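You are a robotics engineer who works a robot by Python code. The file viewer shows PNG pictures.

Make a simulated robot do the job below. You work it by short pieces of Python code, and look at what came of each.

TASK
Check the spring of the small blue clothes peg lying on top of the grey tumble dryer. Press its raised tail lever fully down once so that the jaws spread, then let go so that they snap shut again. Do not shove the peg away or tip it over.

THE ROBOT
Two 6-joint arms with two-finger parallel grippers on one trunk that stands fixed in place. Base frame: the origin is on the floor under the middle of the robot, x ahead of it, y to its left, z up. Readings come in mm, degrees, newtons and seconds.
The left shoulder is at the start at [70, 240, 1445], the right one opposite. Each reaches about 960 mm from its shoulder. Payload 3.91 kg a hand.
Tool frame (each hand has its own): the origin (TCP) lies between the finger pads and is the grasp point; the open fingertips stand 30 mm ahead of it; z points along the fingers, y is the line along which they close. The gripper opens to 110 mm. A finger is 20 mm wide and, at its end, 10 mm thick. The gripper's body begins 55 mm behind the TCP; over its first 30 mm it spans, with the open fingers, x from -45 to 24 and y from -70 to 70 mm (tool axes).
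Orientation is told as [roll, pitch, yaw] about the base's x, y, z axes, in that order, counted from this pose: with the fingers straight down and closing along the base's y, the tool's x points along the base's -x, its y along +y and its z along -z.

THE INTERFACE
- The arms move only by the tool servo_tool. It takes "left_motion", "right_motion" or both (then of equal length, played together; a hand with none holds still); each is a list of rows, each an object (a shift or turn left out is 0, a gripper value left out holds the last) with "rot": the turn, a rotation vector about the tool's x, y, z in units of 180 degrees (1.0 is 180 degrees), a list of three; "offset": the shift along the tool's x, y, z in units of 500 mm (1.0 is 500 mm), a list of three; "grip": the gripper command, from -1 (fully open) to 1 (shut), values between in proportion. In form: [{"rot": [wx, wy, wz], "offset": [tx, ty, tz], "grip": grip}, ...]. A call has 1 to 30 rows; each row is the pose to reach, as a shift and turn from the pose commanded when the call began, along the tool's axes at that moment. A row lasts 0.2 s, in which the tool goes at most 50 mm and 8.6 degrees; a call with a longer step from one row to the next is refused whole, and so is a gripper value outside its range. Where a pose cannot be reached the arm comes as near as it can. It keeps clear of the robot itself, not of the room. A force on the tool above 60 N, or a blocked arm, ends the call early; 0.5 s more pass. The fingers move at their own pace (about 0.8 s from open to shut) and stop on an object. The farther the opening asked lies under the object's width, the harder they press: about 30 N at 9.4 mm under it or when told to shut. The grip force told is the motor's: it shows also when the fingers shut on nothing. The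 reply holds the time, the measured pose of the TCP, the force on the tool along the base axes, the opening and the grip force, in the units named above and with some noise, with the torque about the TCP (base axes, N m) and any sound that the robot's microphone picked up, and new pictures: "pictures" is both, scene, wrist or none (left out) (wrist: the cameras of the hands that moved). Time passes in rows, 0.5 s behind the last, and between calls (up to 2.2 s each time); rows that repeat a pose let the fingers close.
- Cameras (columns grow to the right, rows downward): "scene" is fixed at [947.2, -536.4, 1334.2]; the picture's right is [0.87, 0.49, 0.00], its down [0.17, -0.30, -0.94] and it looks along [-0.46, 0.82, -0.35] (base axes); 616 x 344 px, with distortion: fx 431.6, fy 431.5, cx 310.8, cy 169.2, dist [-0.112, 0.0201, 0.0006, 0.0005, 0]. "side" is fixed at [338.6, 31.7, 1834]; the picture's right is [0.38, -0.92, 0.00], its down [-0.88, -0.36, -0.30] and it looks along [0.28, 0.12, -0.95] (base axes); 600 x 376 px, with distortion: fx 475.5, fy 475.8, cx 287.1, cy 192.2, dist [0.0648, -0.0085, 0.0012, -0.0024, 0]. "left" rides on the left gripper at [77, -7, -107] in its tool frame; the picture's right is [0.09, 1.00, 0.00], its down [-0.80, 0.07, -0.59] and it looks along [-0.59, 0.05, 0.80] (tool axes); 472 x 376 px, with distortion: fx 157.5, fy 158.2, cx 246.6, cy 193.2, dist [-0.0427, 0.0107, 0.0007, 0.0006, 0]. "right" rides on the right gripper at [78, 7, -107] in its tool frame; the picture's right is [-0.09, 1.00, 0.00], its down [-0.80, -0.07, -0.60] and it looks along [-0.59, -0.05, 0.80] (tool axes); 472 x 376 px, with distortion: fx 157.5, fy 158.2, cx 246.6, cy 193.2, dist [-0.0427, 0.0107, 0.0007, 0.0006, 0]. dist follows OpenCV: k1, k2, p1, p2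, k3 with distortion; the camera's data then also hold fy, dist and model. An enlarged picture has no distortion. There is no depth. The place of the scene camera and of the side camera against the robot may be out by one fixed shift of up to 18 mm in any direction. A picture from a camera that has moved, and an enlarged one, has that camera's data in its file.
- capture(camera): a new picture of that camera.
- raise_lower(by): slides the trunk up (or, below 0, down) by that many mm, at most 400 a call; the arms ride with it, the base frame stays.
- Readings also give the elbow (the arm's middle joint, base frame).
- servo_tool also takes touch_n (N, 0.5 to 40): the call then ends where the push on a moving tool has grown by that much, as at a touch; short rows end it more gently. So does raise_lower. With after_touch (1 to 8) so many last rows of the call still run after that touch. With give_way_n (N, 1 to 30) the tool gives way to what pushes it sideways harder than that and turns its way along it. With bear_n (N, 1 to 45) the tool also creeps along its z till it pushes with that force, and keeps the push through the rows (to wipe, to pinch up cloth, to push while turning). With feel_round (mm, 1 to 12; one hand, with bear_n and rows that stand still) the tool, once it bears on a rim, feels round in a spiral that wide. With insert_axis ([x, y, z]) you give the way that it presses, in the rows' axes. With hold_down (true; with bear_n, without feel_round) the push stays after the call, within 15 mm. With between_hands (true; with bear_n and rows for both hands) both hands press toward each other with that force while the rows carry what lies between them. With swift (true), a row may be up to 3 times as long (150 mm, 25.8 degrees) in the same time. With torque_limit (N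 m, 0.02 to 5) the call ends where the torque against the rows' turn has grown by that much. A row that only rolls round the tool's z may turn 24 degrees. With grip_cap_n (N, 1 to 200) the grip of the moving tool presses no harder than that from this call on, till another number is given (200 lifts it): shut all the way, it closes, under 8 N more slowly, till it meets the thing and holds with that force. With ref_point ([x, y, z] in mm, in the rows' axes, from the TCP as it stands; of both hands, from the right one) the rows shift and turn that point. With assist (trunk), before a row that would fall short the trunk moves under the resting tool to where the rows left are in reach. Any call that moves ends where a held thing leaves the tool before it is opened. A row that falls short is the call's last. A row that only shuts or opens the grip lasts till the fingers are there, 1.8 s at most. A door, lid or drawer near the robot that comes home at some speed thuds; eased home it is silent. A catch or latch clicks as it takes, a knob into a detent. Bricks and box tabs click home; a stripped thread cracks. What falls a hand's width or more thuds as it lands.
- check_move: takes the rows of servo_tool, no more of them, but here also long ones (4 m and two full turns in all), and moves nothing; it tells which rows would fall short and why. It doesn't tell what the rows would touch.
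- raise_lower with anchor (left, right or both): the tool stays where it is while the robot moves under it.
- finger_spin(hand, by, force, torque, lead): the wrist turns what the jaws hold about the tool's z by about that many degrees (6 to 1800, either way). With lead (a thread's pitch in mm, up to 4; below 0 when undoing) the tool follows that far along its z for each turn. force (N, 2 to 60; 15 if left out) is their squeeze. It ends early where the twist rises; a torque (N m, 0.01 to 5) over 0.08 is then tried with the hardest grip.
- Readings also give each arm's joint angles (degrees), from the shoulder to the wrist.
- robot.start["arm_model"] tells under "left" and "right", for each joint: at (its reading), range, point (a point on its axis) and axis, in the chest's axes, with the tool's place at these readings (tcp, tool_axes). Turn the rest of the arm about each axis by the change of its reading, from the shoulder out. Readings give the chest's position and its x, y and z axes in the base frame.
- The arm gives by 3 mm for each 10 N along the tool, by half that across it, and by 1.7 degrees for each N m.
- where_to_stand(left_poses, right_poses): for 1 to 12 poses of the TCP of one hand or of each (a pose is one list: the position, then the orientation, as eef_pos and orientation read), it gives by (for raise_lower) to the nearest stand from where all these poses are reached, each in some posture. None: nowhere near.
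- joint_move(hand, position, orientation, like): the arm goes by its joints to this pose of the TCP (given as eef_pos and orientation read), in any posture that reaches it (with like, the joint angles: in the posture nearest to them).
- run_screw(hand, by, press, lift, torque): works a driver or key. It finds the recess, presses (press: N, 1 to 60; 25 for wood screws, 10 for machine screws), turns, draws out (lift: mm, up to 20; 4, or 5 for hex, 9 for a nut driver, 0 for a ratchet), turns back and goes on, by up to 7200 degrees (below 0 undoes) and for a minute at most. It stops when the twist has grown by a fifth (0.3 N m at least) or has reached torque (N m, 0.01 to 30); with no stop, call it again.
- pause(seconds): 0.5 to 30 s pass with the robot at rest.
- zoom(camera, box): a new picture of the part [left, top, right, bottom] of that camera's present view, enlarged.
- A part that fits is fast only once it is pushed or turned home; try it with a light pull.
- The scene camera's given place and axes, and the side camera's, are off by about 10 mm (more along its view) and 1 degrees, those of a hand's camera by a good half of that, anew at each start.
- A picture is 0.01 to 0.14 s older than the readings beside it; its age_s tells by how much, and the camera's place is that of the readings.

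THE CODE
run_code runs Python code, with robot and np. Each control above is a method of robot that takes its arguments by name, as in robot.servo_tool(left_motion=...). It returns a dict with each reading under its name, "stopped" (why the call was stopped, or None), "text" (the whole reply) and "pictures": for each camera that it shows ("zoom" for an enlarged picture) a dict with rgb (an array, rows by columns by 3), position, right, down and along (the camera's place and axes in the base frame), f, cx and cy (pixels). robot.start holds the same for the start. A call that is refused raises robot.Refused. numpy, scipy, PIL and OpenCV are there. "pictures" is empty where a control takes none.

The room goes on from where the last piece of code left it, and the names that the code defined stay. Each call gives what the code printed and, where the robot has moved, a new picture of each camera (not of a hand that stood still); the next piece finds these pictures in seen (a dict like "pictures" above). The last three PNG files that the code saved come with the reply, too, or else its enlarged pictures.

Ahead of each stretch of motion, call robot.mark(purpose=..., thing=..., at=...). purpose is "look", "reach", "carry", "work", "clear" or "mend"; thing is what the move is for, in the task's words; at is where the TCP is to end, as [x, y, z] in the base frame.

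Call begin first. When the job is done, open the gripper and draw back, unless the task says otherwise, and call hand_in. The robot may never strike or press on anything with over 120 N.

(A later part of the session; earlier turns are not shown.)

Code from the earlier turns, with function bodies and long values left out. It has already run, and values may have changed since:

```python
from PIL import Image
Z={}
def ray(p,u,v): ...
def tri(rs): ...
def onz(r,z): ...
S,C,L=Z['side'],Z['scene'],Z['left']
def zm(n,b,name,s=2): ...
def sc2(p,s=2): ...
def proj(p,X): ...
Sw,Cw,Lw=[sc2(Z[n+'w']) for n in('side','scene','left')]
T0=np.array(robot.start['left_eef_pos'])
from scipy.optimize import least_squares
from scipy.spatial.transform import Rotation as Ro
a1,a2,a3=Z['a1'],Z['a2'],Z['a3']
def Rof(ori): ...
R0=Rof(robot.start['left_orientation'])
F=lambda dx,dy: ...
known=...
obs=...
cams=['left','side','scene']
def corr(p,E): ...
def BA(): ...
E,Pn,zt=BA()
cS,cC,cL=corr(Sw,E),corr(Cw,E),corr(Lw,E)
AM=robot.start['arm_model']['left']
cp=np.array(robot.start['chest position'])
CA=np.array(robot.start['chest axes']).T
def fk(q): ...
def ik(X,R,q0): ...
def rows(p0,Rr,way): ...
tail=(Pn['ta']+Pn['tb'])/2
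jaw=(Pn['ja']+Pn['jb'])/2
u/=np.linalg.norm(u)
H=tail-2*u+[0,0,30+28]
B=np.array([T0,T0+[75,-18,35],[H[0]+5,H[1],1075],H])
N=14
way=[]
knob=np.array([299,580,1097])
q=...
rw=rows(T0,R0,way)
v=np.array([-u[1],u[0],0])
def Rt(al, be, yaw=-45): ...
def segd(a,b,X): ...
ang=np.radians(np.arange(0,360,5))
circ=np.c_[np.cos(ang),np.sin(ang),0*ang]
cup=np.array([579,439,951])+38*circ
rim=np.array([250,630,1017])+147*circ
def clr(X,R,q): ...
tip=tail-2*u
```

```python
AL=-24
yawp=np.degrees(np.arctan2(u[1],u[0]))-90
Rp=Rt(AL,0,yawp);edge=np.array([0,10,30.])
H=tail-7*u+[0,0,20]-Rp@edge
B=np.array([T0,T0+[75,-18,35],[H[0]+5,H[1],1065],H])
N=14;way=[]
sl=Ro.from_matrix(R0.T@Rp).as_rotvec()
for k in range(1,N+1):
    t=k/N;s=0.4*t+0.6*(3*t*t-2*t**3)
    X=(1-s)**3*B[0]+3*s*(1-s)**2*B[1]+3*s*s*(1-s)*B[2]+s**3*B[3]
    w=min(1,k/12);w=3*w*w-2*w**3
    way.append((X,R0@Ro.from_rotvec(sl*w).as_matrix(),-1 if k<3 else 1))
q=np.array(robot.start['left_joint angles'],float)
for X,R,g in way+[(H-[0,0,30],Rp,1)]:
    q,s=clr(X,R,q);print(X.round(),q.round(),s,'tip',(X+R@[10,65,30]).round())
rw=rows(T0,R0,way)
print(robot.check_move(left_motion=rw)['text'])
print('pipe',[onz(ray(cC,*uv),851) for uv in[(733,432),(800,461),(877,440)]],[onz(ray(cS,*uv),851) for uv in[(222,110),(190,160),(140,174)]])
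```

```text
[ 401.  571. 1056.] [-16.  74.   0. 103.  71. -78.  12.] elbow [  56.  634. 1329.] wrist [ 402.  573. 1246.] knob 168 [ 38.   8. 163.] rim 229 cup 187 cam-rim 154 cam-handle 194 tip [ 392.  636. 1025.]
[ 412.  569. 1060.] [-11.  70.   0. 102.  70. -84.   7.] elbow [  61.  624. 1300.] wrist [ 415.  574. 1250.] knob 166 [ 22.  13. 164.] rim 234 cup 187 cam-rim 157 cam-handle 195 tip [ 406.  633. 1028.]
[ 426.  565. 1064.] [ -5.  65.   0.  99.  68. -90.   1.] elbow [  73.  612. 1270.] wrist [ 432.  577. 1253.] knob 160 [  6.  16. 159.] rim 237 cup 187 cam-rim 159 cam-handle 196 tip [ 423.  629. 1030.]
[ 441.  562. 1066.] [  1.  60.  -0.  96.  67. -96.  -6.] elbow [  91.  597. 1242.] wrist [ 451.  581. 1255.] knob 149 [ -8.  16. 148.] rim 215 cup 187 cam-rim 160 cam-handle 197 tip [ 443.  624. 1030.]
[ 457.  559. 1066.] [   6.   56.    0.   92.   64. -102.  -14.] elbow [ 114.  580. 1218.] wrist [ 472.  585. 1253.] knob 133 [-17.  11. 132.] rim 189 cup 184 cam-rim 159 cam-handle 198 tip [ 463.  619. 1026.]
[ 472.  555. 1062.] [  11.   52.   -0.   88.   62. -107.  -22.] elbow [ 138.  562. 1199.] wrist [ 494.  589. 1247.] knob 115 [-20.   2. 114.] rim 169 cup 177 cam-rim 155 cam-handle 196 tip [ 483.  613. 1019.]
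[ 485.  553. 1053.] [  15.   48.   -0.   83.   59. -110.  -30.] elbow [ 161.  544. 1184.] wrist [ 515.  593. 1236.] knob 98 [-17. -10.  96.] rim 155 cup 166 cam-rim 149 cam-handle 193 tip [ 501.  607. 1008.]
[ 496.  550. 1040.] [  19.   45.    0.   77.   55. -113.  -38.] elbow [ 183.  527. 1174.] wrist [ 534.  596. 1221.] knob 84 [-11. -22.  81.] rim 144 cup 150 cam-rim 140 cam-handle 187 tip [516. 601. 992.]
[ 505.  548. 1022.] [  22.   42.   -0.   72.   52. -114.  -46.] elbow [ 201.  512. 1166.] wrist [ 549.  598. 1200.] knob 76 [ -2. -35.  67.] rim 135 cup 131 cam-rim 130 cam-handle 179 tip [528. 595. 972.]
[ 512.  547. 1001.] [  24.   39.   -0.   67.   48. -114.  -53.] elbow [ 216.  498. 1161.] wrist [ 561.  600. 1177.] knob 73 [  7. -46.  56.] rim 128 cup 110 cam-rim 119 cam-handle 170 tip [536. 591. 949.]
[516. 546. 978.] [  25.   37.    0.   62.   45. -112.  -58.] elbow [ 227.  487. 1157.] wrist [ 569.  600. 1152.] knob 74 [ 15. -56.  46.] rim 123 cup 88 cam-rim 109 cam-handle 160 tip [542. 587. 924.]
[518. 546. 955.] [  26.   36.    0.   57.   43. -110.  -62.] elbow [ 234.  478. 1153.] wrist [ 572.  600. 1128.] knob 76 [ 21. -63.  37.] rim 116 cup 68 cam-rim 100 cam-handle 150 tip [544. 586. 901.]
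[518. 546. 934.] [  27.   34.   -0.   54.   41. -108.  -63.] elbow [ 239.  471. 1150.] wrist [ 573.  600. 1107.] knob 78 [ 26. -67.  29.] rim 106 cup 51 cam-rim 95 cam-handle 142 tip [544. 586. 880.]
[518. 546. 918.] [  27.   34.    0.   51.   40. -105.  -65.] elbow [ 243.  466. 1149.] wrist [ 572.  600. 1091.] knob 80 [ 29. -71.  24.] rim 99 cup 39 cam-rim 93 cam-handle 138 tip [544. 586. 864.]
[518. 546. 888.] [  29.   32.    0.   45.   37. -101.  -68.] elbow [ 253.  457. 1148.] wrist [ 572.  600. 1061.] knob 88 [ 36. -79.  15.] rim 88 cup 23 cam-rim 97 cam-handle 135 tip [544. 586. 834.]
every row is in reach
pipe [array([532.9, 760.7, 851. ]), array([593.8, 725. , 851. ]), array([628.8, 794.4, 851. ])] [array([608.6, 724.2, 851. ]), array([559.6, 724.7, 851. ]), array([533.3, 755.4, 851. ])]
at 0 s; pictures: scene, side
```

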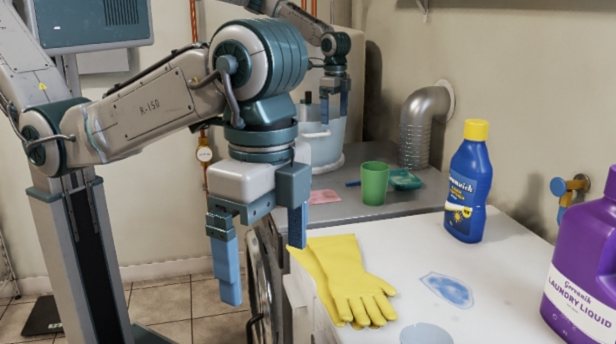

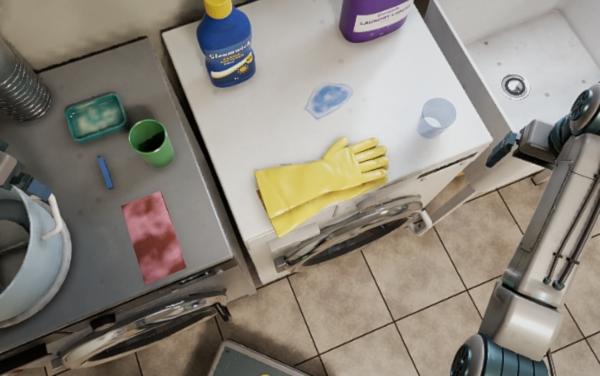

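```python
AL=-28
Rp=Rt(AL,0,yawp)
H=tail-7*u+[0,0,18]-Rp@edge
B=np.array([T0,T0+[70,-35,32],[H[0]+22,H[1]-55,1040],H])
N=14;way=[]
sl=Ro.from_matrix(R0.T@Rp).as_rotvec()
for k in range(1,N+1):
    t=k/N;s=0.4*t+0.6*(3*t*t-2*t**3)
    X=(1-s)**3*B[0]+3*s*(1-s)**2*B[1]+3*s*s*(1-s)*B[2]+s**3*B[3]
    w=3*t*t-2*t**3
    way.append((X,R0@Ro.from_rotvec(sl*w).as_matrix(),-1 if k<3 else 1))
q=np.array(robot.start['left_joint angles'],float)
for X,R,g in way+[(H-[0,0,27],Rp,1)]:
    q,s=clr(X,R,q);c=(cup-X)@R
    print(X.round(),q.round(),s,'finger-cup',np.linalg.norm(c-np.clip(c,[-12,-70,-55],[12,70,30]),axis=1).min().round())
rw=rows(T0,R0,way)
print(robot.check_move(left_motion=rw)['text'])
print('dish',tri([ray(cS,288,226),ray(corr(a3,E),556,440)]),tri([ray(cS,424,176),ray(cC,733,528)]))
print('body low corner',H-[0,0,27]+Rp@[0,70,-55])
```

```text
[ 400.  569. 1055.] [-16.  74.  -0. 104.  71. -78.  13.] elbow [  56.  633. 1328.] wrist [ 401.  571. 1245.] knob 167 [ 37.   6. 162.] rim 229 cup 186 cam-rim 153 cam-handle 193 finger-cup 159.0
[ 412.  564. 1059.] [-11.  69.  -0. 102.  69. -84.   9.] elbow [  61.  623. 1296.] wrist [ 414.  569. 1249.] knob 164 [ 20.   8. 162.] rim 233 cup 184 cam-rim 155 cam-handle 192 finger-cup 152.0
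[ 426.  556. 1061.] [ -5.  64.  -0. 101.  67. -90.   4.] elbow [  73.  608. 1263.] wrist [ 431.  567. 1251.] knob 155 [  3.   8. 155.] rim 234 cup 182 cam-rim 155 cam-handle 191 finger-cup 144.0
[ 441.  548. 1062.] [  1.  59.   0.  98.  65. -97.  -1.] elbow [  91.  591. 1232.] wrist [ 450.  565. 1251.] knob 141 [-11.   5. 141.] rim 205 cup 179 cam-rim 155 cam-handle 189 finger-cup 136.0
[ 458.  540. 1059.] [   6.   54.   -0.   94.   62. -102.   -8.] elbow [ 114.  571. 1205.] wrist [ 472.  564. 1247.] knob 123 [-18.  -3. 121.] rim 176 cup 173 cam-rim 152 cam-handle 185 finger-cup 126.0
[ 475.  532. 1053.] [  11.   49.   -0.   90.   59. -107.  -15.] elbow [ 138.  550. 1184.] wrist [ 494.  564. 1239.] knob 104 [-19. -15. 101.] rim 154 cup 162 cam-rim 148 cam-handle 180 finger-cup 112.0
[ 490.  526. 1042.] [  15.   45.   -0.   85.   56. -110.  -22.] elbow [ 162.  530. 1169.] wrist [ 516.  566. 1226.] knob 88 [-15. -28.  82.] rim 138 cup 148 cam-rim 142 cam-handle 173 finger-cup 96.0
[ 503.  523. 1028.] [  18.   42.   -0.   80.   53. -112.  -30.] elbow [ 184.  512. 1159.] wrist [ 537.  568. 1209.] knob 79 [ -7. -42.  67.] rim 127 cup 130 cam-rim 133 cam-handle 165 finger-cup 78.0
[ 513.  522. 1010.] [  21.   39.    0.   74.   50. -113.  -38.] elbow [ 203.  497. 1153.] wrist [ 554.  573. 1188.] knob 76 [  2. -53.  55.] rim 120 cup 110 cam-rim 124 cam-handle 157 finger-cup 62.0
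[520. 524. 989.] [  24.   37.   -0.   67.   47. -113.  -46.] elbow [ 220.  485. 1151.] wrist [ 567.  579. 1165.] knob 78 [ 11. -62.  45.] rim 117 cup 91 cam-rim 115 cam-handle 150 finger-cup 52.0
[523. 528. 968.] [  26.   35.   -0.   60.   45. -112.  -53.] elbow [ 234.  475. 1151.] wrist [ 576.  587. 1140.] knob 81 [ 20. -69.  38.] rim 117 cup 72 cam-rim 108 cam-handle 146 finger-cup 51.0
[523. 535. 947.] [  28.   34.   -0.   54.   42. -111.  -60.] elbow [ 246.  469. 1153.] wrist [ 582.  596. 1117.] knob 85 [ 27. -73.  34.] rim 112 cup 57 cam-rim 103 cam-handle 144 finger-cup 56.0
[521. 541. 929.] [  30.   33.    0.   48.   40. -109.  -65.] elbow [ 256.  465. 1156.] wrist [ 583.  604. 1097.] knob 88 [ 33. -75.  31.] rim 107 cup 46 cam-rim 101 cam-handle 145 finger-cup 63.0
[519. 547. 915.] [  31.   33.    0.   44.   39. -107.  -68.] elbow [ 262.  463. 1158.] wrist [ 582.  610. 1083.] knob 89 [ 37. -75.  30.] rim 103 cup 40 cam-rim 99 cam-handle 146 finger-cup 69.0
[519. 547. 888.] [  33.   32.    0.   37.   36. -102.  -71.] elbow [ 275.  454. 1161.] wrist [ 582.  610. 1056.] knob 97 [ 46. -82.  25.] rim 97 cup 25 cam-rim 104 cam-handle 144 finger-cup 69.0
every row is in reach
dish (array([535.3, 611.8, 864.8]), [2.1, 2.1]) (array([612. , 530.2, 874.2]), [1.2, 1.2])
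body low corner [581.36487703 608.909217   904.06546712]
at 0 s; pictures: scene, side
```

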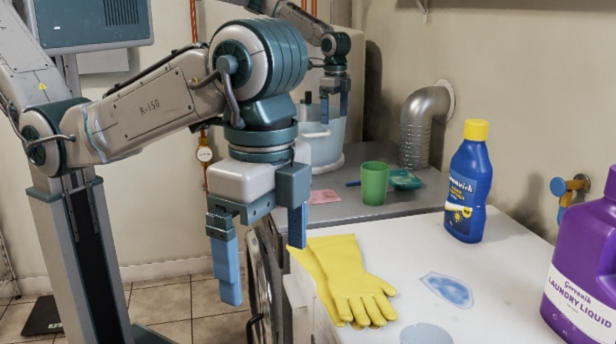

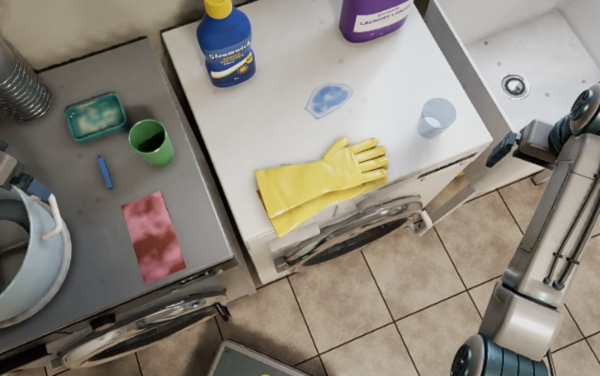

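```python
robot.mark(purpose='reach',thing='raised tail lever of the blue clothes peg',at=[float(x) for x in H])
r=robot.servo_tool(left_motion=rw)
print(r['text'])
r1=r
pl=robot.capture(camera='left')['pictures']['left']
c=proj(pl,tail-20*u);print(c)
zm('left',[int(c[0]-60),int(c[1]-48),int(c[0]+60),int(c[1]+48)],'b1');zm('scene',[335,150,395,195],'b2');zm('side',[70,130,140,200],'b3');
```

```text
clock: 4.2
left_eef_pos: [516.3, 545.8, 916.3]
left_orientation: [-27.9, 0.0, -45.0]
left_wrist_force: [0.6, -0.6, -0.7]
left_wrist_torque: [-0.01, 0.0, 0.03]
left_opening: 0.0
left_finger_force: 21.6
left_joint angles: [28.2, 33.6, 0.0, 48.4, 40.7, -107.7, -65.9]
left_elbow: [247.8, 464.8, 1150.6]
right_eef_pos: [723.5, -239.2, 1103.2]
right_orientation: [-0.1, 0.1, 0.0]
right_wrist_force: [-0.3, -0.3, 0.8]
right_wrist_torque: [0.03, 0.0, -0.01]
right_opening: 110.0
right_finger_force: 0.1
right_joint angles: [46.3, 0.0, 0.0, 66.2, 0.0, -112.4, 0.0]
right_elbow: [379.6, -239.3, 1173.9]
left joints allow a turn about the tool's z of: [100.0, -230.0]
trunk travel left (down, up): [-940.0, 0.0]
chest position: [5.5, 1.0, 1444.5]
chest axes: [[1.0, 0.0, -0.0034], [0.0, 1.0, -0.0012], [0.0034, 0.0012, 1.0]]
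[257.2789726  166.43176955]
at 4 s; pictures: scene, left, side, b1.png, b2.png, b3.png
```

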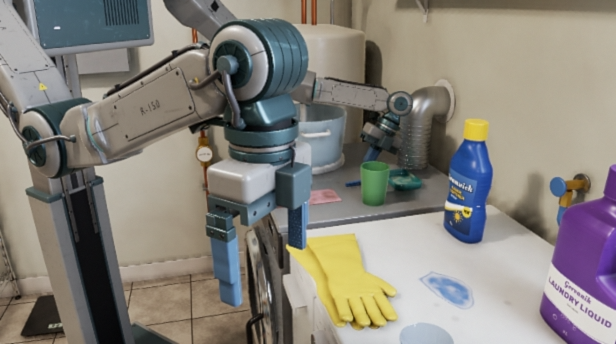

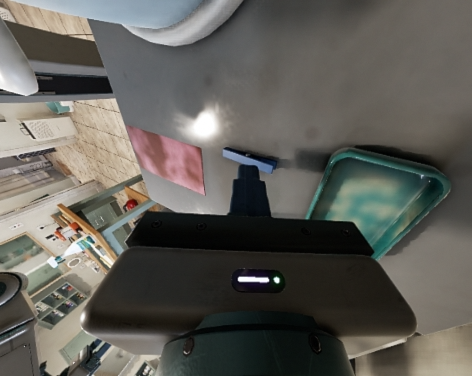

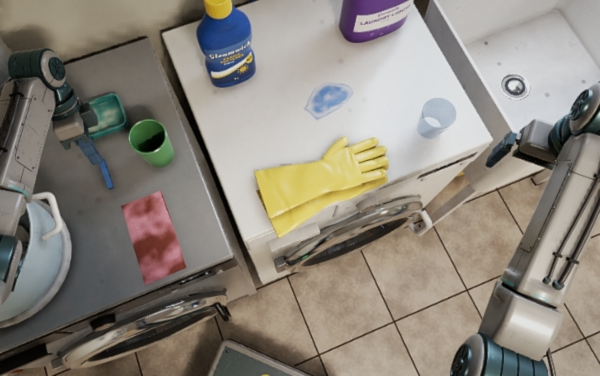

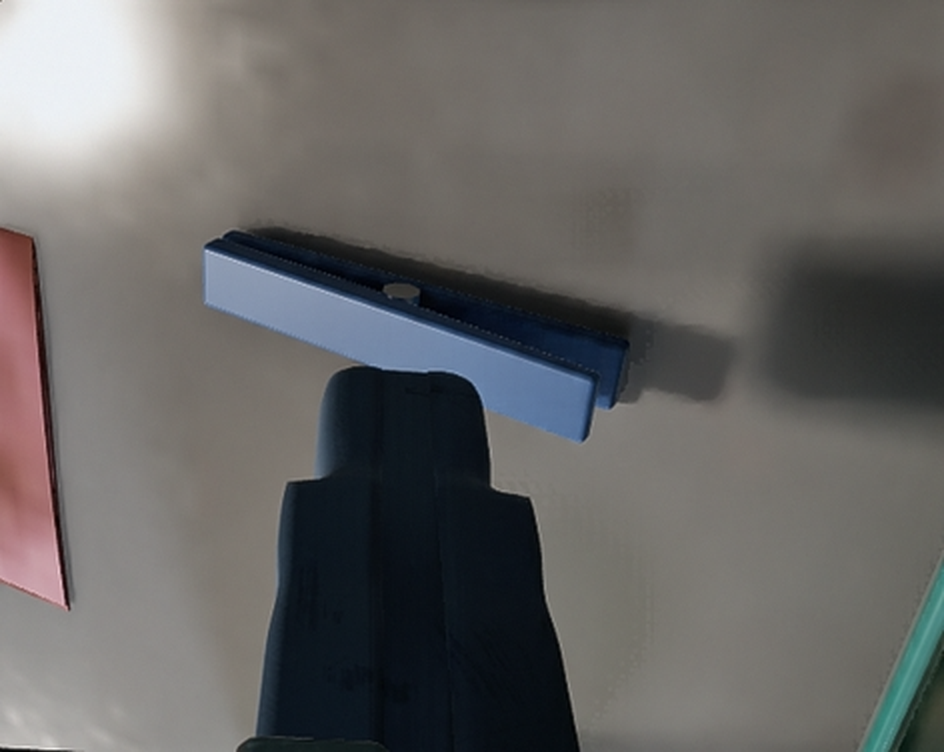

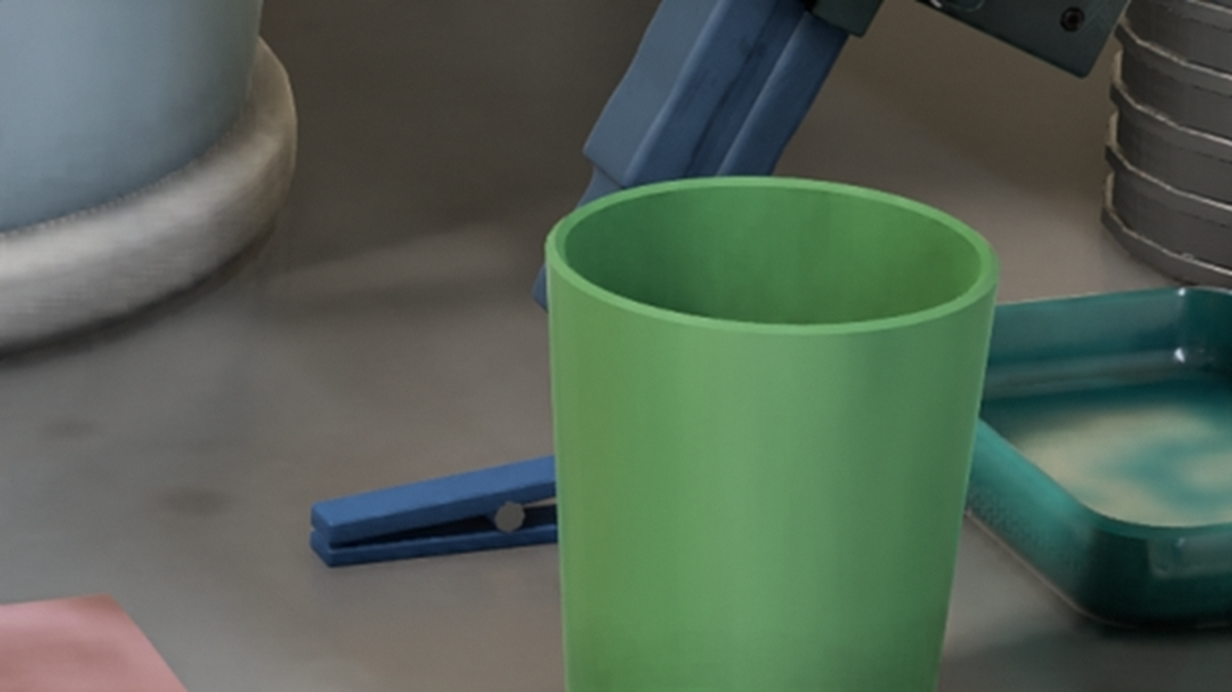

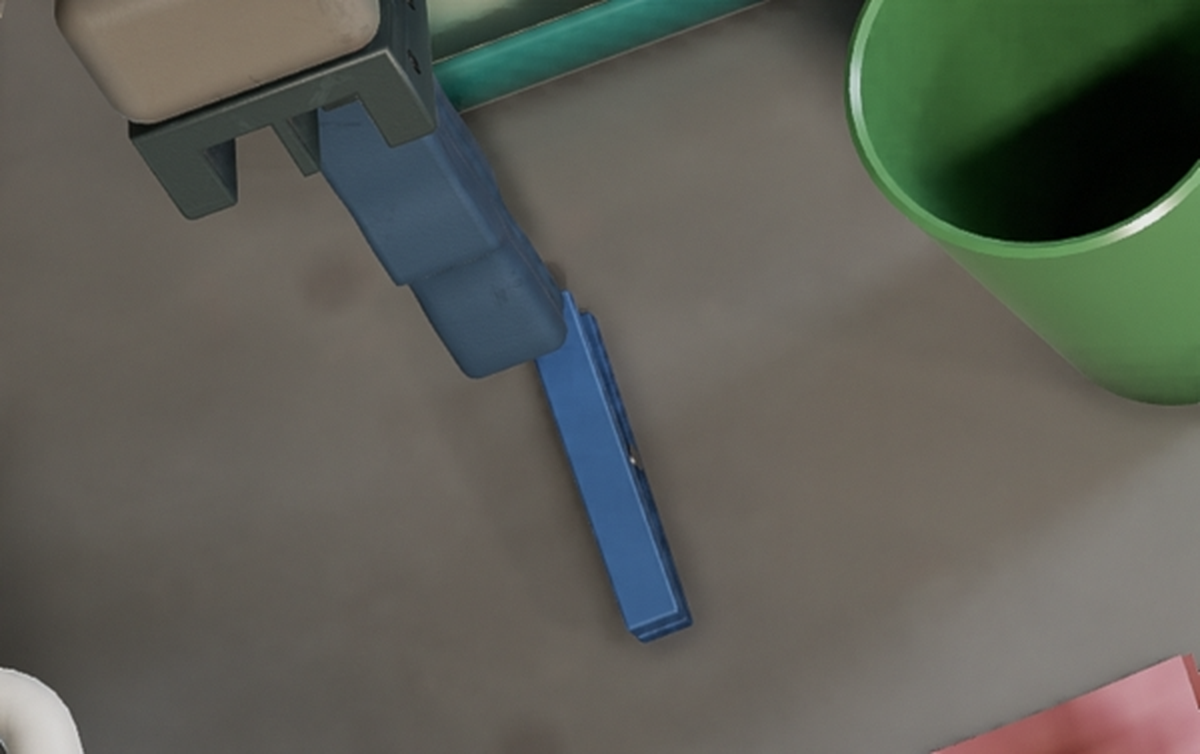

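```python
b1,b2,b3=Z['b1'],Z['b2'],Z['b3']
rc=robot.capture(camera='left');print(rc['text'])
def toolpose(p):
    A0=np.c_[L['right'],L['down'],L['along']];A=np.c_[p['right'],p['down'],p['along']]
    R=Ro.from_matrix(A@A0.T@R0).as_matrix();return p['position']-R@(R0.T@(L['position']-T0)),R
T1,R1=toolpose(b1);print(T1,H,toolpose(rc['pictures']['left'])[0])
b1['cam']='left';b1['R']=R1;b2['cam']='scene';b2['R']=np.eye(3);b3['cam']='side';b3['R']=np.eye(3)
for n in('ta','tb','ja','jb','g_c3','g_c4'):print(n,proj(corr(b1,E),Pn[n]).round())
for dx in(-10,10):
  for dy in(-10,10):
    X=T1+R1@[dx,dy,30];print(dx,dy,[proj(corr(p,E),X).round() for p in(b1,b2,b3)])
obs['ta'].append((b1,(596,379)));obs['tb'].append((b1,(586,443)));obs['ja'].append((b1,(204,247)));obs['jb'].append((b1,(204,304)))
obs['g_c4'].append((b1,(34,236)));obs['g_c3'].append((b1,(70,610)))
E,Pn,zt=BA()
tail=(Pn['ta']+Pn['tb'])/2;jaw=(Pn['ja']+Pn['jb'])/2
u=tail-jaw;u[2]=0;u/=np.linalg.norm(u);v=np.array([-u[1],u[0],0]);print(tail,u)
e=T1+R1@edge-tail;print('edge rel tail',e@u,e@v,e[2])
for dx in(-10,10):
  for dy in(-10,10):
    X=T1+R1@[dx,dy,30];print(dx,dy,[proj(corr(p,E),X).round() for p in(b1,b2,b3)])
```

```text
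taken
[515.57238483 545.4941047  917.01030592] [519.17266015 547.1786236  915.3663589 ] [515.57238483 545.4941047  917.01030592]
ta [599. 383.]
tb [591. 443.]
ja [210. 242.]
jb [210. 302.]
g_c3 [ 69. 606.]
g_c4 [ 28. 240.]
-10 -10 [array([317., 493.]), array([560., 329.]), array([572., 354.])]
-10 10 [array([462., 503.]), array([647., 367.]), array([565., 293.])]
10 -10 [array([324., 360.]), array([520., 293.]), array([472., 391.])]
10 10 [array([480., 372.]), array([606., 331.]), array([467., 329.])]
cost 18.857355444508652 top 851.452477131581 0.8095920531648816
left [ 1.88  0.97 -3.71 -0.03 -0.38  0.46]
side [-9.48 -1.5   0.07 -0.17  0.52  0.24]
scene [  5.95  -8.19 -10.35   0.04   0.37   0.4 ]
ta [516.5 551.4 866.4] [0.6 0.6 1.1]
tb [523.8 544.6 866.1] [0.6 0.6 1. ]
jb [473.9 494.5 859.7] [0.5 0.6 0.8]
ja [466.6 501.3 859.3] [0.5 0.7 0.8]
g_jb [473.7 494.4 851. ] [0.6 0.9 0.9]
piv [498.6 519.5 856.8] [0.6 0.9 1. ]
g_c1 [316.6 337.8 852.4] [1.1 1.1 1. ]
g_c2 [379.4 275.5 851.2] [1.1 1.3 1. ]
g_c3 [505.4 399.5 851.4] [0.6 0.9 0.8]
g_c4 [443.7 461.6 851.7] [0.6 0.7 0.8]
g_s1 [509.5 597.4 851.5] [0.8 0.8 1.1]
g_s2 [437.1 511.5 851.2] [0.6 0.9 0.9]
g_s3 [399.4 533.4 851.3] [0.7 0.9 0.9]
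[520.14493529 547.97876776 866.22375252] [0.70576169 0.70844932 0.        ]
edge rel tail -10.168989869596741 1.4664213310925185 19.591191037733438
-10 -10 [array([316., 493.]), array([561., 328.]), array([571., 353.])]
-10 10 [array([462., 503.]), array([648., 366.]), array([564., 292.])]
10 -10 [array([323., 360.]), array([521., 292.]), array([471., 390.])]
10 10 [array([480., 371.]), array([608., 330.]), array([465., 328.])]
at 4 s; pictures: none, as the robot has not moved
```

```python
lat=4.0*u-1.4*v
dz=[4,8.5,13,16.5,19]+list(np.arange(20.5,34.1,1.5))
way=[(T1+lat*min(1,(i+1)/3)-[0,0,d],R1,1) for i,d in enumerate(dz)]
robot.mark(purpose='work',thing='raised tail lever of the blue clothes peg',at=[float(x) for x in T1+lat-[0,0,28]])
r=robot.servo_tool(left_motion=rows(T1,R1,way),touch_n=10)
print(r['text'])
zm('left',[185,125,305,221],'c1');zm('scene',[335,165,380,197],'c2');zm('side',[70,130,140,200],'c3')
T2,R2=toolpose(Z['c1']);e=T2+R2@edge-tail;print('edge rel tail',e@u,e@v,e[2])
```

```text
clock: 7.7
left_eef_pos: [520.8, 547.6, 888.1]
left_orientation: [-27.9, -0.1, -45.0]
left_wrist_force: [-0.4, 0.4, 8.0]
left_wrist_torque: [-0.04, 0.04, 0.03]
left_opening: 0.0
left_finger_force: 21.2
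left_joint angles: [31.9, 31.8, 0.0, 38.6, 36.9, -102.6, -70.3]
left_elbow: [269.6, 454.0, 1159.7]
right_eef_pos: [723.6, -238.8, 1102.4]
right_orientation: [-0.1, 0.1, 0.0]
right_wrist_force: [-0.2, 0.1, -0.3]
right_wrist_torque: [0.02, -0.02, -0.01]
right_opening: 110.0
right_finger_force: 0.0
right_joint angles: [46.3, 0.0, 0.0, 66.2, -0.1, -112.4, 0.0]
right_elbow: [379.6, -239.3, 1173.9]
left joints allow a turn about the tool's z of: [100.0, -240.0]
trunk travel left (down, up): [-940.0, 0.0]
chest position: [4.3, -0.5, 1444.7]
chest axes: [[1.0, 0.0, -0.0025], [0.0, 1.0, -0.0001], [0.0025, 0.0001, 1.0]]
heard: thud
edge rel tail -4.405153334547866 -1.3475944753317135 -10.879733129718488
at 8 s; pictures: scene, left, side, c1.png, c2.png, c3.png
```

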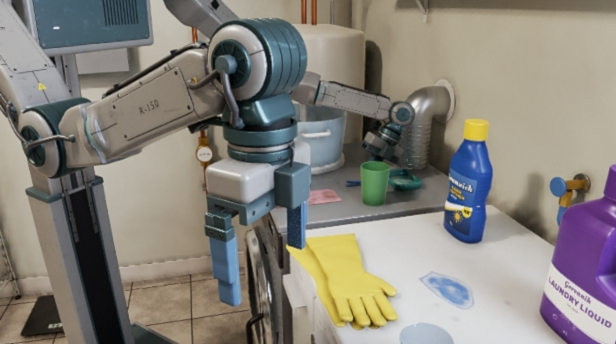

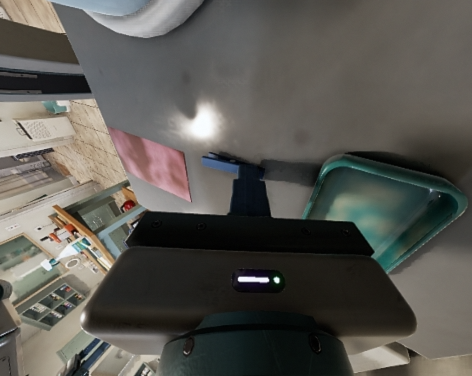

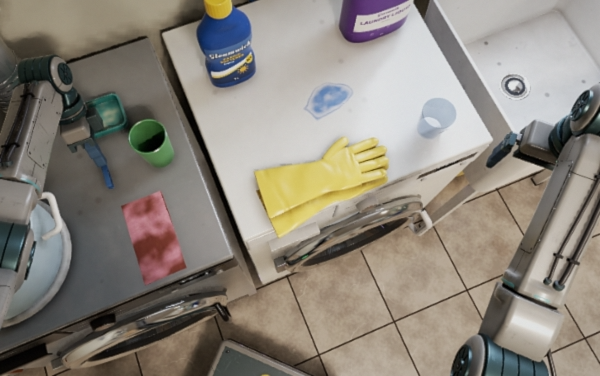

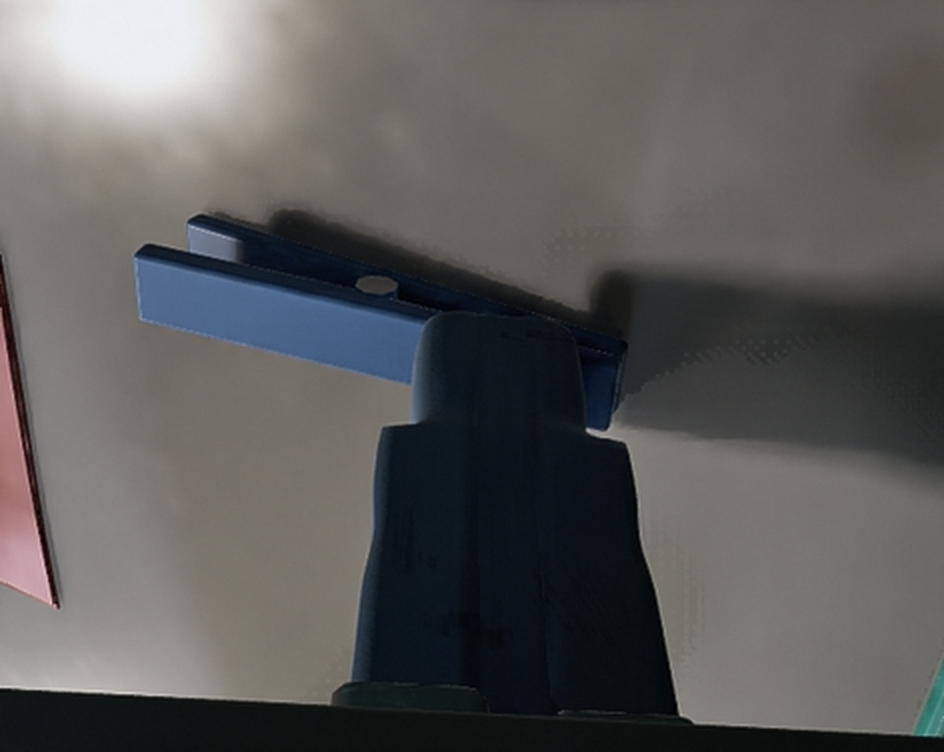

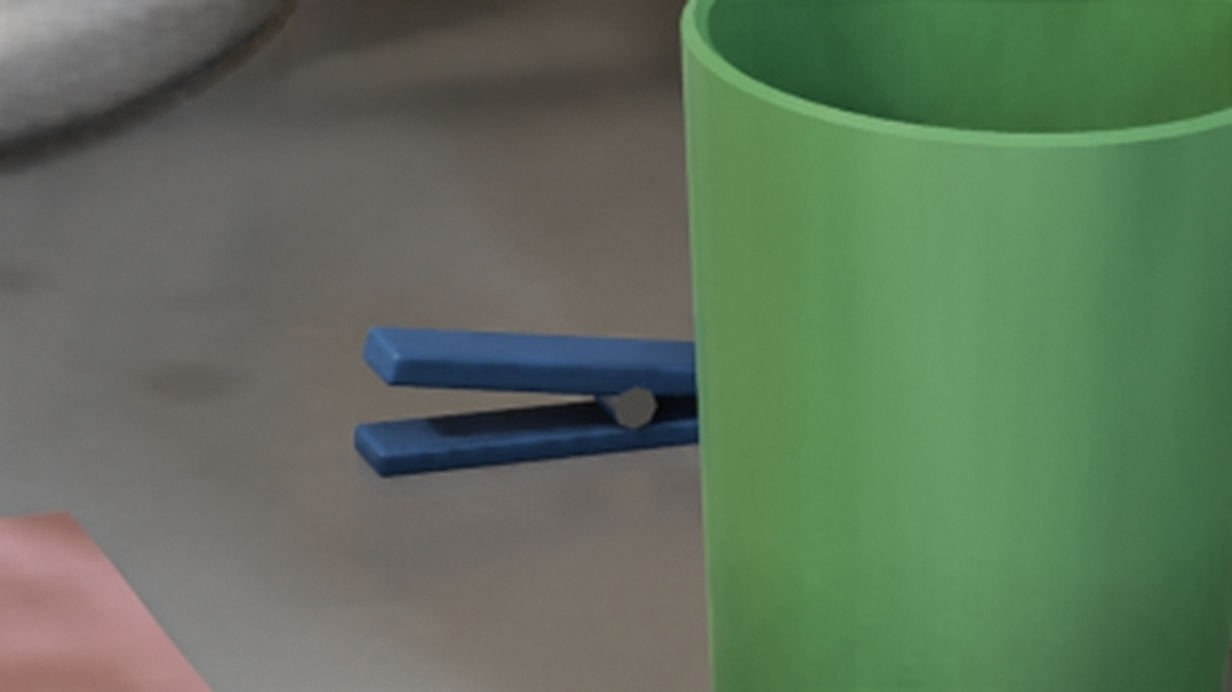

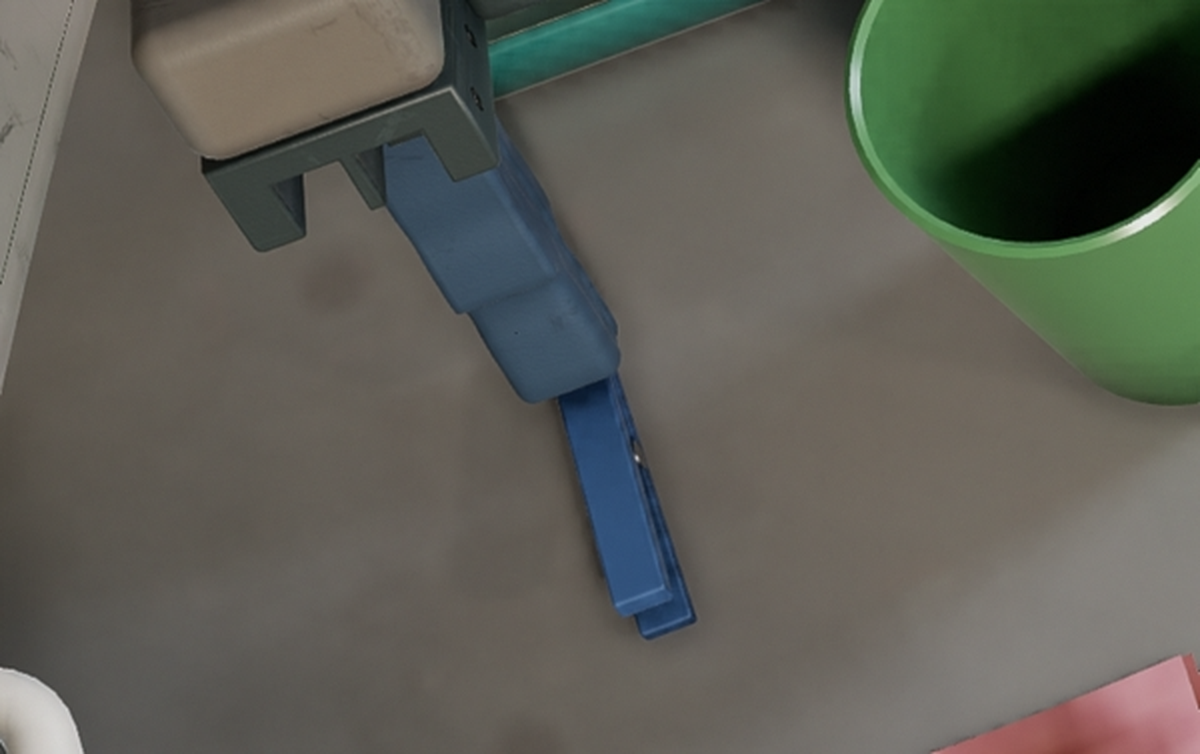

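```python
print(r['stopped'])
c1,c2,c3=Z['c1'],Z['c2'],Z['c3']
c1['cam']='left';c1['R']=R2;c2['cam']='scene';c2['R']=np.eye(3);c3['cam']='side';c3['R']=np.eye(3)
k1,k2,k3=[corr(p,E) for p in(c1,c2,c3)]
print('jaw top b',tri([ray(k1,138,319),ray(k2,396,356),ray(k3,667,589)]),Pn['jb'])
def onv(rr,X0):
    o,d=rr;return (o+d*((X0-o)@v)/(d@v)).round(1)
print('tail top b',onv(ray(k1,607,431),Pn['tb']-.6*v),'jaw top b',onv(ray(k1,138,319),Pn['tb']-.6*v))
A_=onv(ray(k2,396,356),Pn['jb']);B_=onv(ray(k2,692,372),Pn['jb']);print('slope',np.degrees(np.arctan2(B_[2]-A_[2],(B_-A_)@u)))
A_=onv(ray(k2,392,385),Pn['jb']);B_=onv(ray(k2,692,396),Pn['jb']);C_=onv(ray(k2,385,456),Pn['jb']);D_=onv(ray(k2,695,420),Pn['jb']);print(A_,B_,C_,D_)
p=zm('left',[245,155,280,187],'d1')
im=np.array(Image.open('d1.png')).astype(float)/255;Image.fromarray((np.clip(im*2,0,1)**.6*255).astype('uint8')).save('d1.png')
zm('side',[0,60,260,330],'d2');zm('scene',[270,70,470,220],'d3');
```

```text
None
jaw top b (array([476.1, 495.5, 866.9]), [1.1, 0.8, 0.5]) [473.87583087 494.51285397 859.65836843]
tail top b [525.9 545.8 856.2] jaw top b [477.2 496.9 867.6]
slope -9.344513936132145
[474.9 495.6 863.2] [505.  525.7 856.9] [474.4 495.1 853.2] [505.4 526.1 853.4]
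at 8 s; pictures: d1.png, d2.png, d3.png
```

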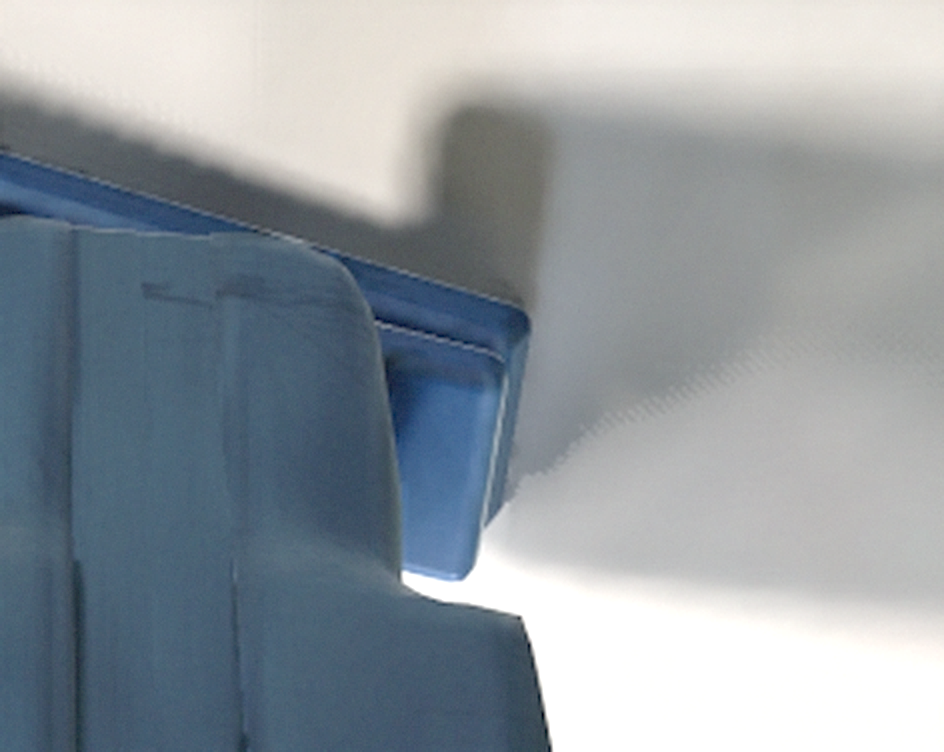

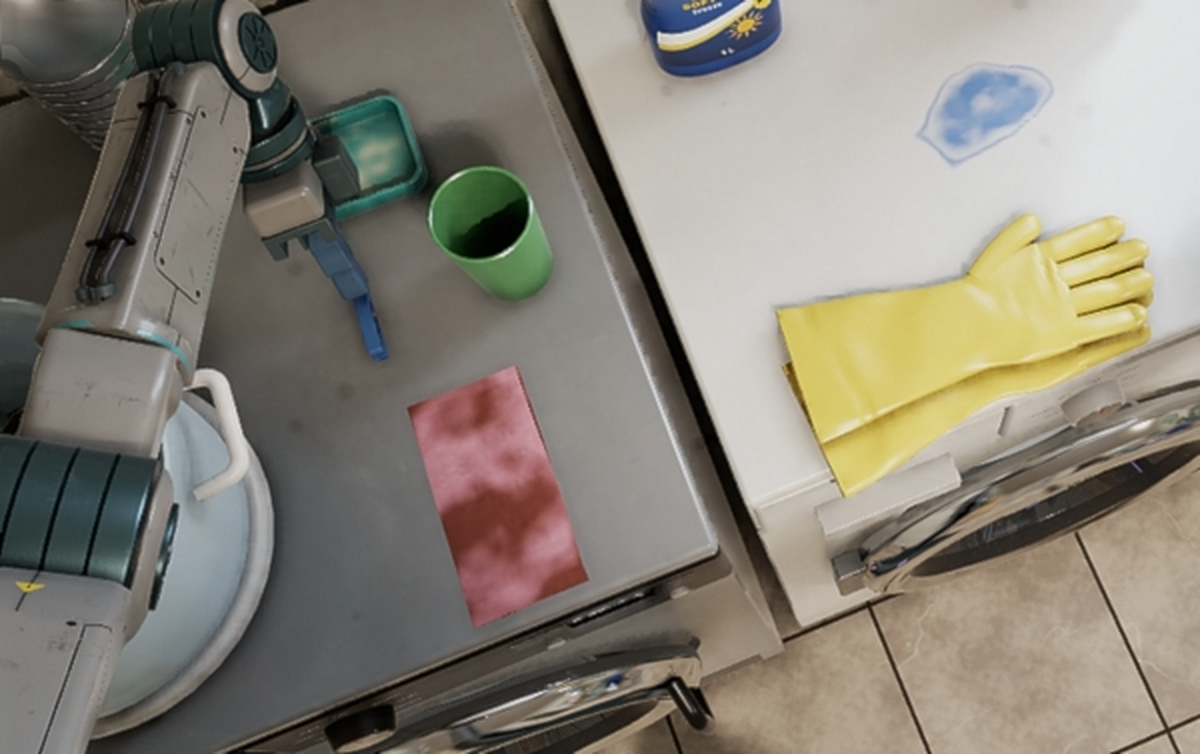

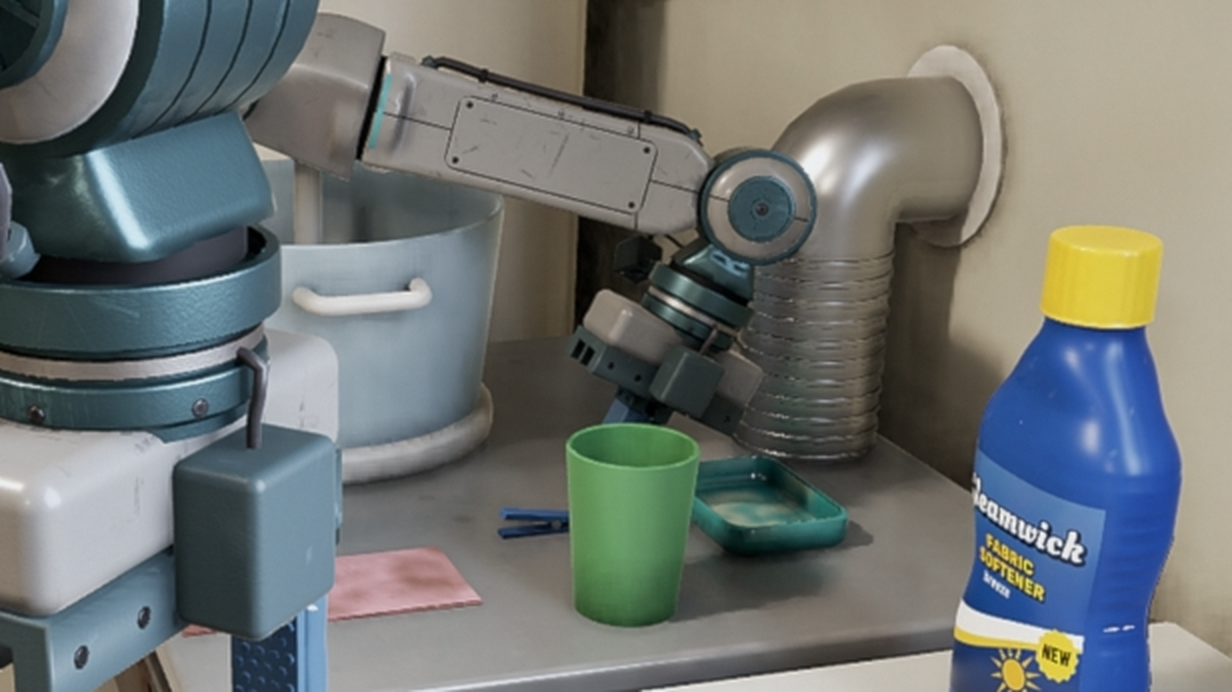

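```python
def app(k):
    t=k/14;s=0.4*t+0.6*(3*t*t-2*t**3);w=3*t*t-2*t**3
    return (1-s)**3*B[0]+3*s*(1-s)**2*B[1]+3*s*s*(1-s)*B[2]+s**3*B[3],R0@Ro.from_rotvec(sl*w).as_matrix()
way=[(T2+[0,0,16],R2,1),(T2+[0,0,36],R2,1)]+[(*app(k),g) for k,g in[(12,1),(11,-1),(10,-1),(9.2,-1),(8.7,-1),(8.5,-1)]]
rw=rows(T2,R2,way)
ck=robot.check_move(left_motion=rw)['text'];print(ck)
if 'every row' in ck:
    robot.mark(purpose='clear',thing='blue clothes peg',at=[float(x) for x in way[-1][0]])
    r=robot.servo_tool(left_motion=rw);print(r['text'])
    zm('side',[80,147,130,197],'e1',1);zm('scene',[330,165,380,200],'e2',1);zm('scene',[270,70,470,220],'e3');
```

```text
every row is in reach
clock: 9.7
left_eef_pos: [508.1, 521.2, 1016.4]
left_orientation: [-18.6, 2.9, -29.9]
left_wrist_force: [0.7, 0.9, 0.5]
left_wrist_torque: [0.0, 0.0, -0.02]
left_opening: 110.0
left_finger_force: 0.1
left_joint angles: [18.9, 40.5, 0.0, 77.8, 52.5, -112.6, -33.7]
left_elbow: [190.4, 505.7, 1156.3]
right_eef_pos: [723.8, -239.0, 1103.7]
right_orientation: [-0.1, 0.1, 0.0]
right_wrist_force: [-0.2, -0.3, -0.5]
right_wrist_torque: [0.03, 0.0, 0.02]
right_opening: 110.0
right_finger_force: 0.1
right_joint angles: [46.3, 0.0, 0.0, 66.1, 0.0, -112.4, 0.0]
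right_elbow: [379.6, -239.3, 1173.9]
left joints allow a turn about the tool's z of: [130.0, -200.0]
trunk travel left (down, up): [-940.0, 0.0]
chest position: [5.0, 2.1, 1443.4]
chest axes: [[1.0, 0.0, -0.0034], [0.0, 1.0, -0.0013], [0.0034, 0.0013, 1.0]]
at 10 s; pictures: scene, left, side, e1.png, e2.png, e3.png
```

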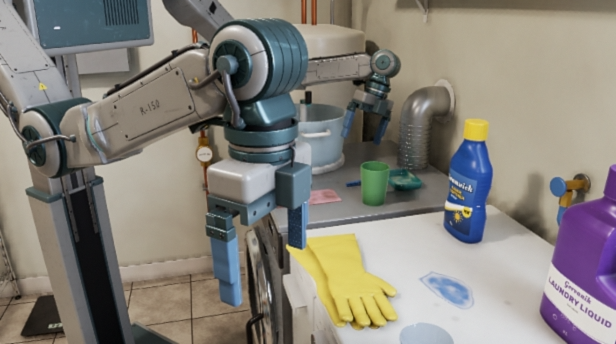

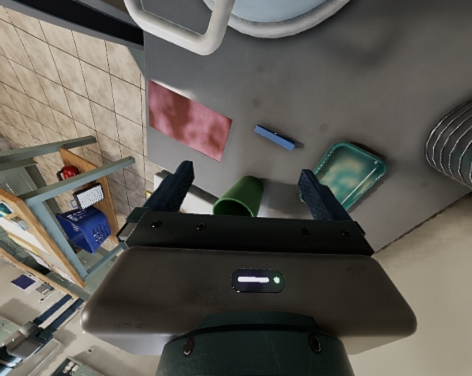

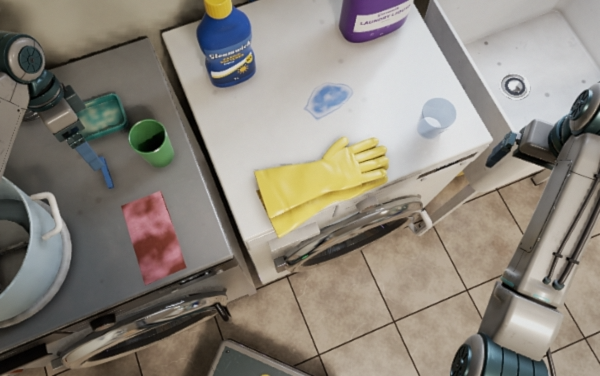

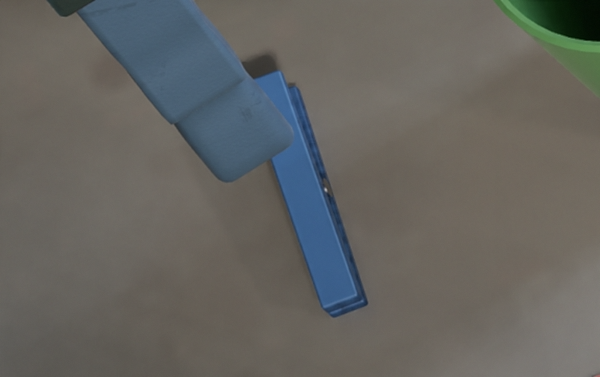

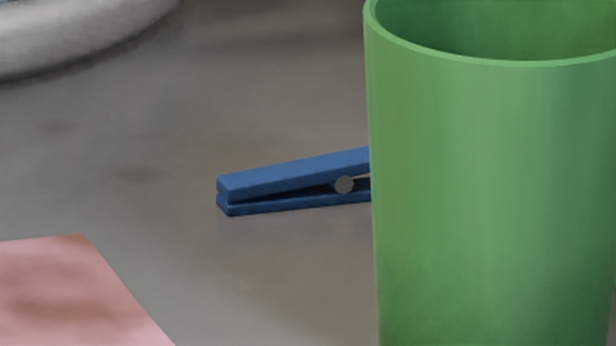

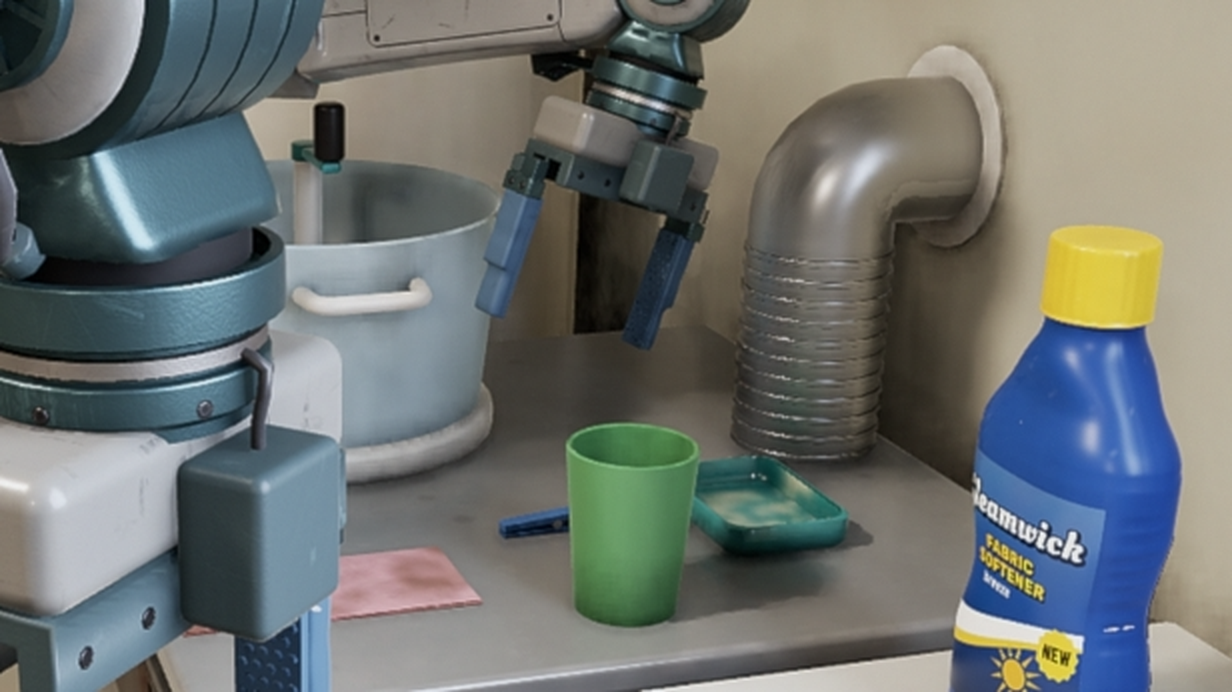

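Request:
hand_in()

```text
Handed in.
```

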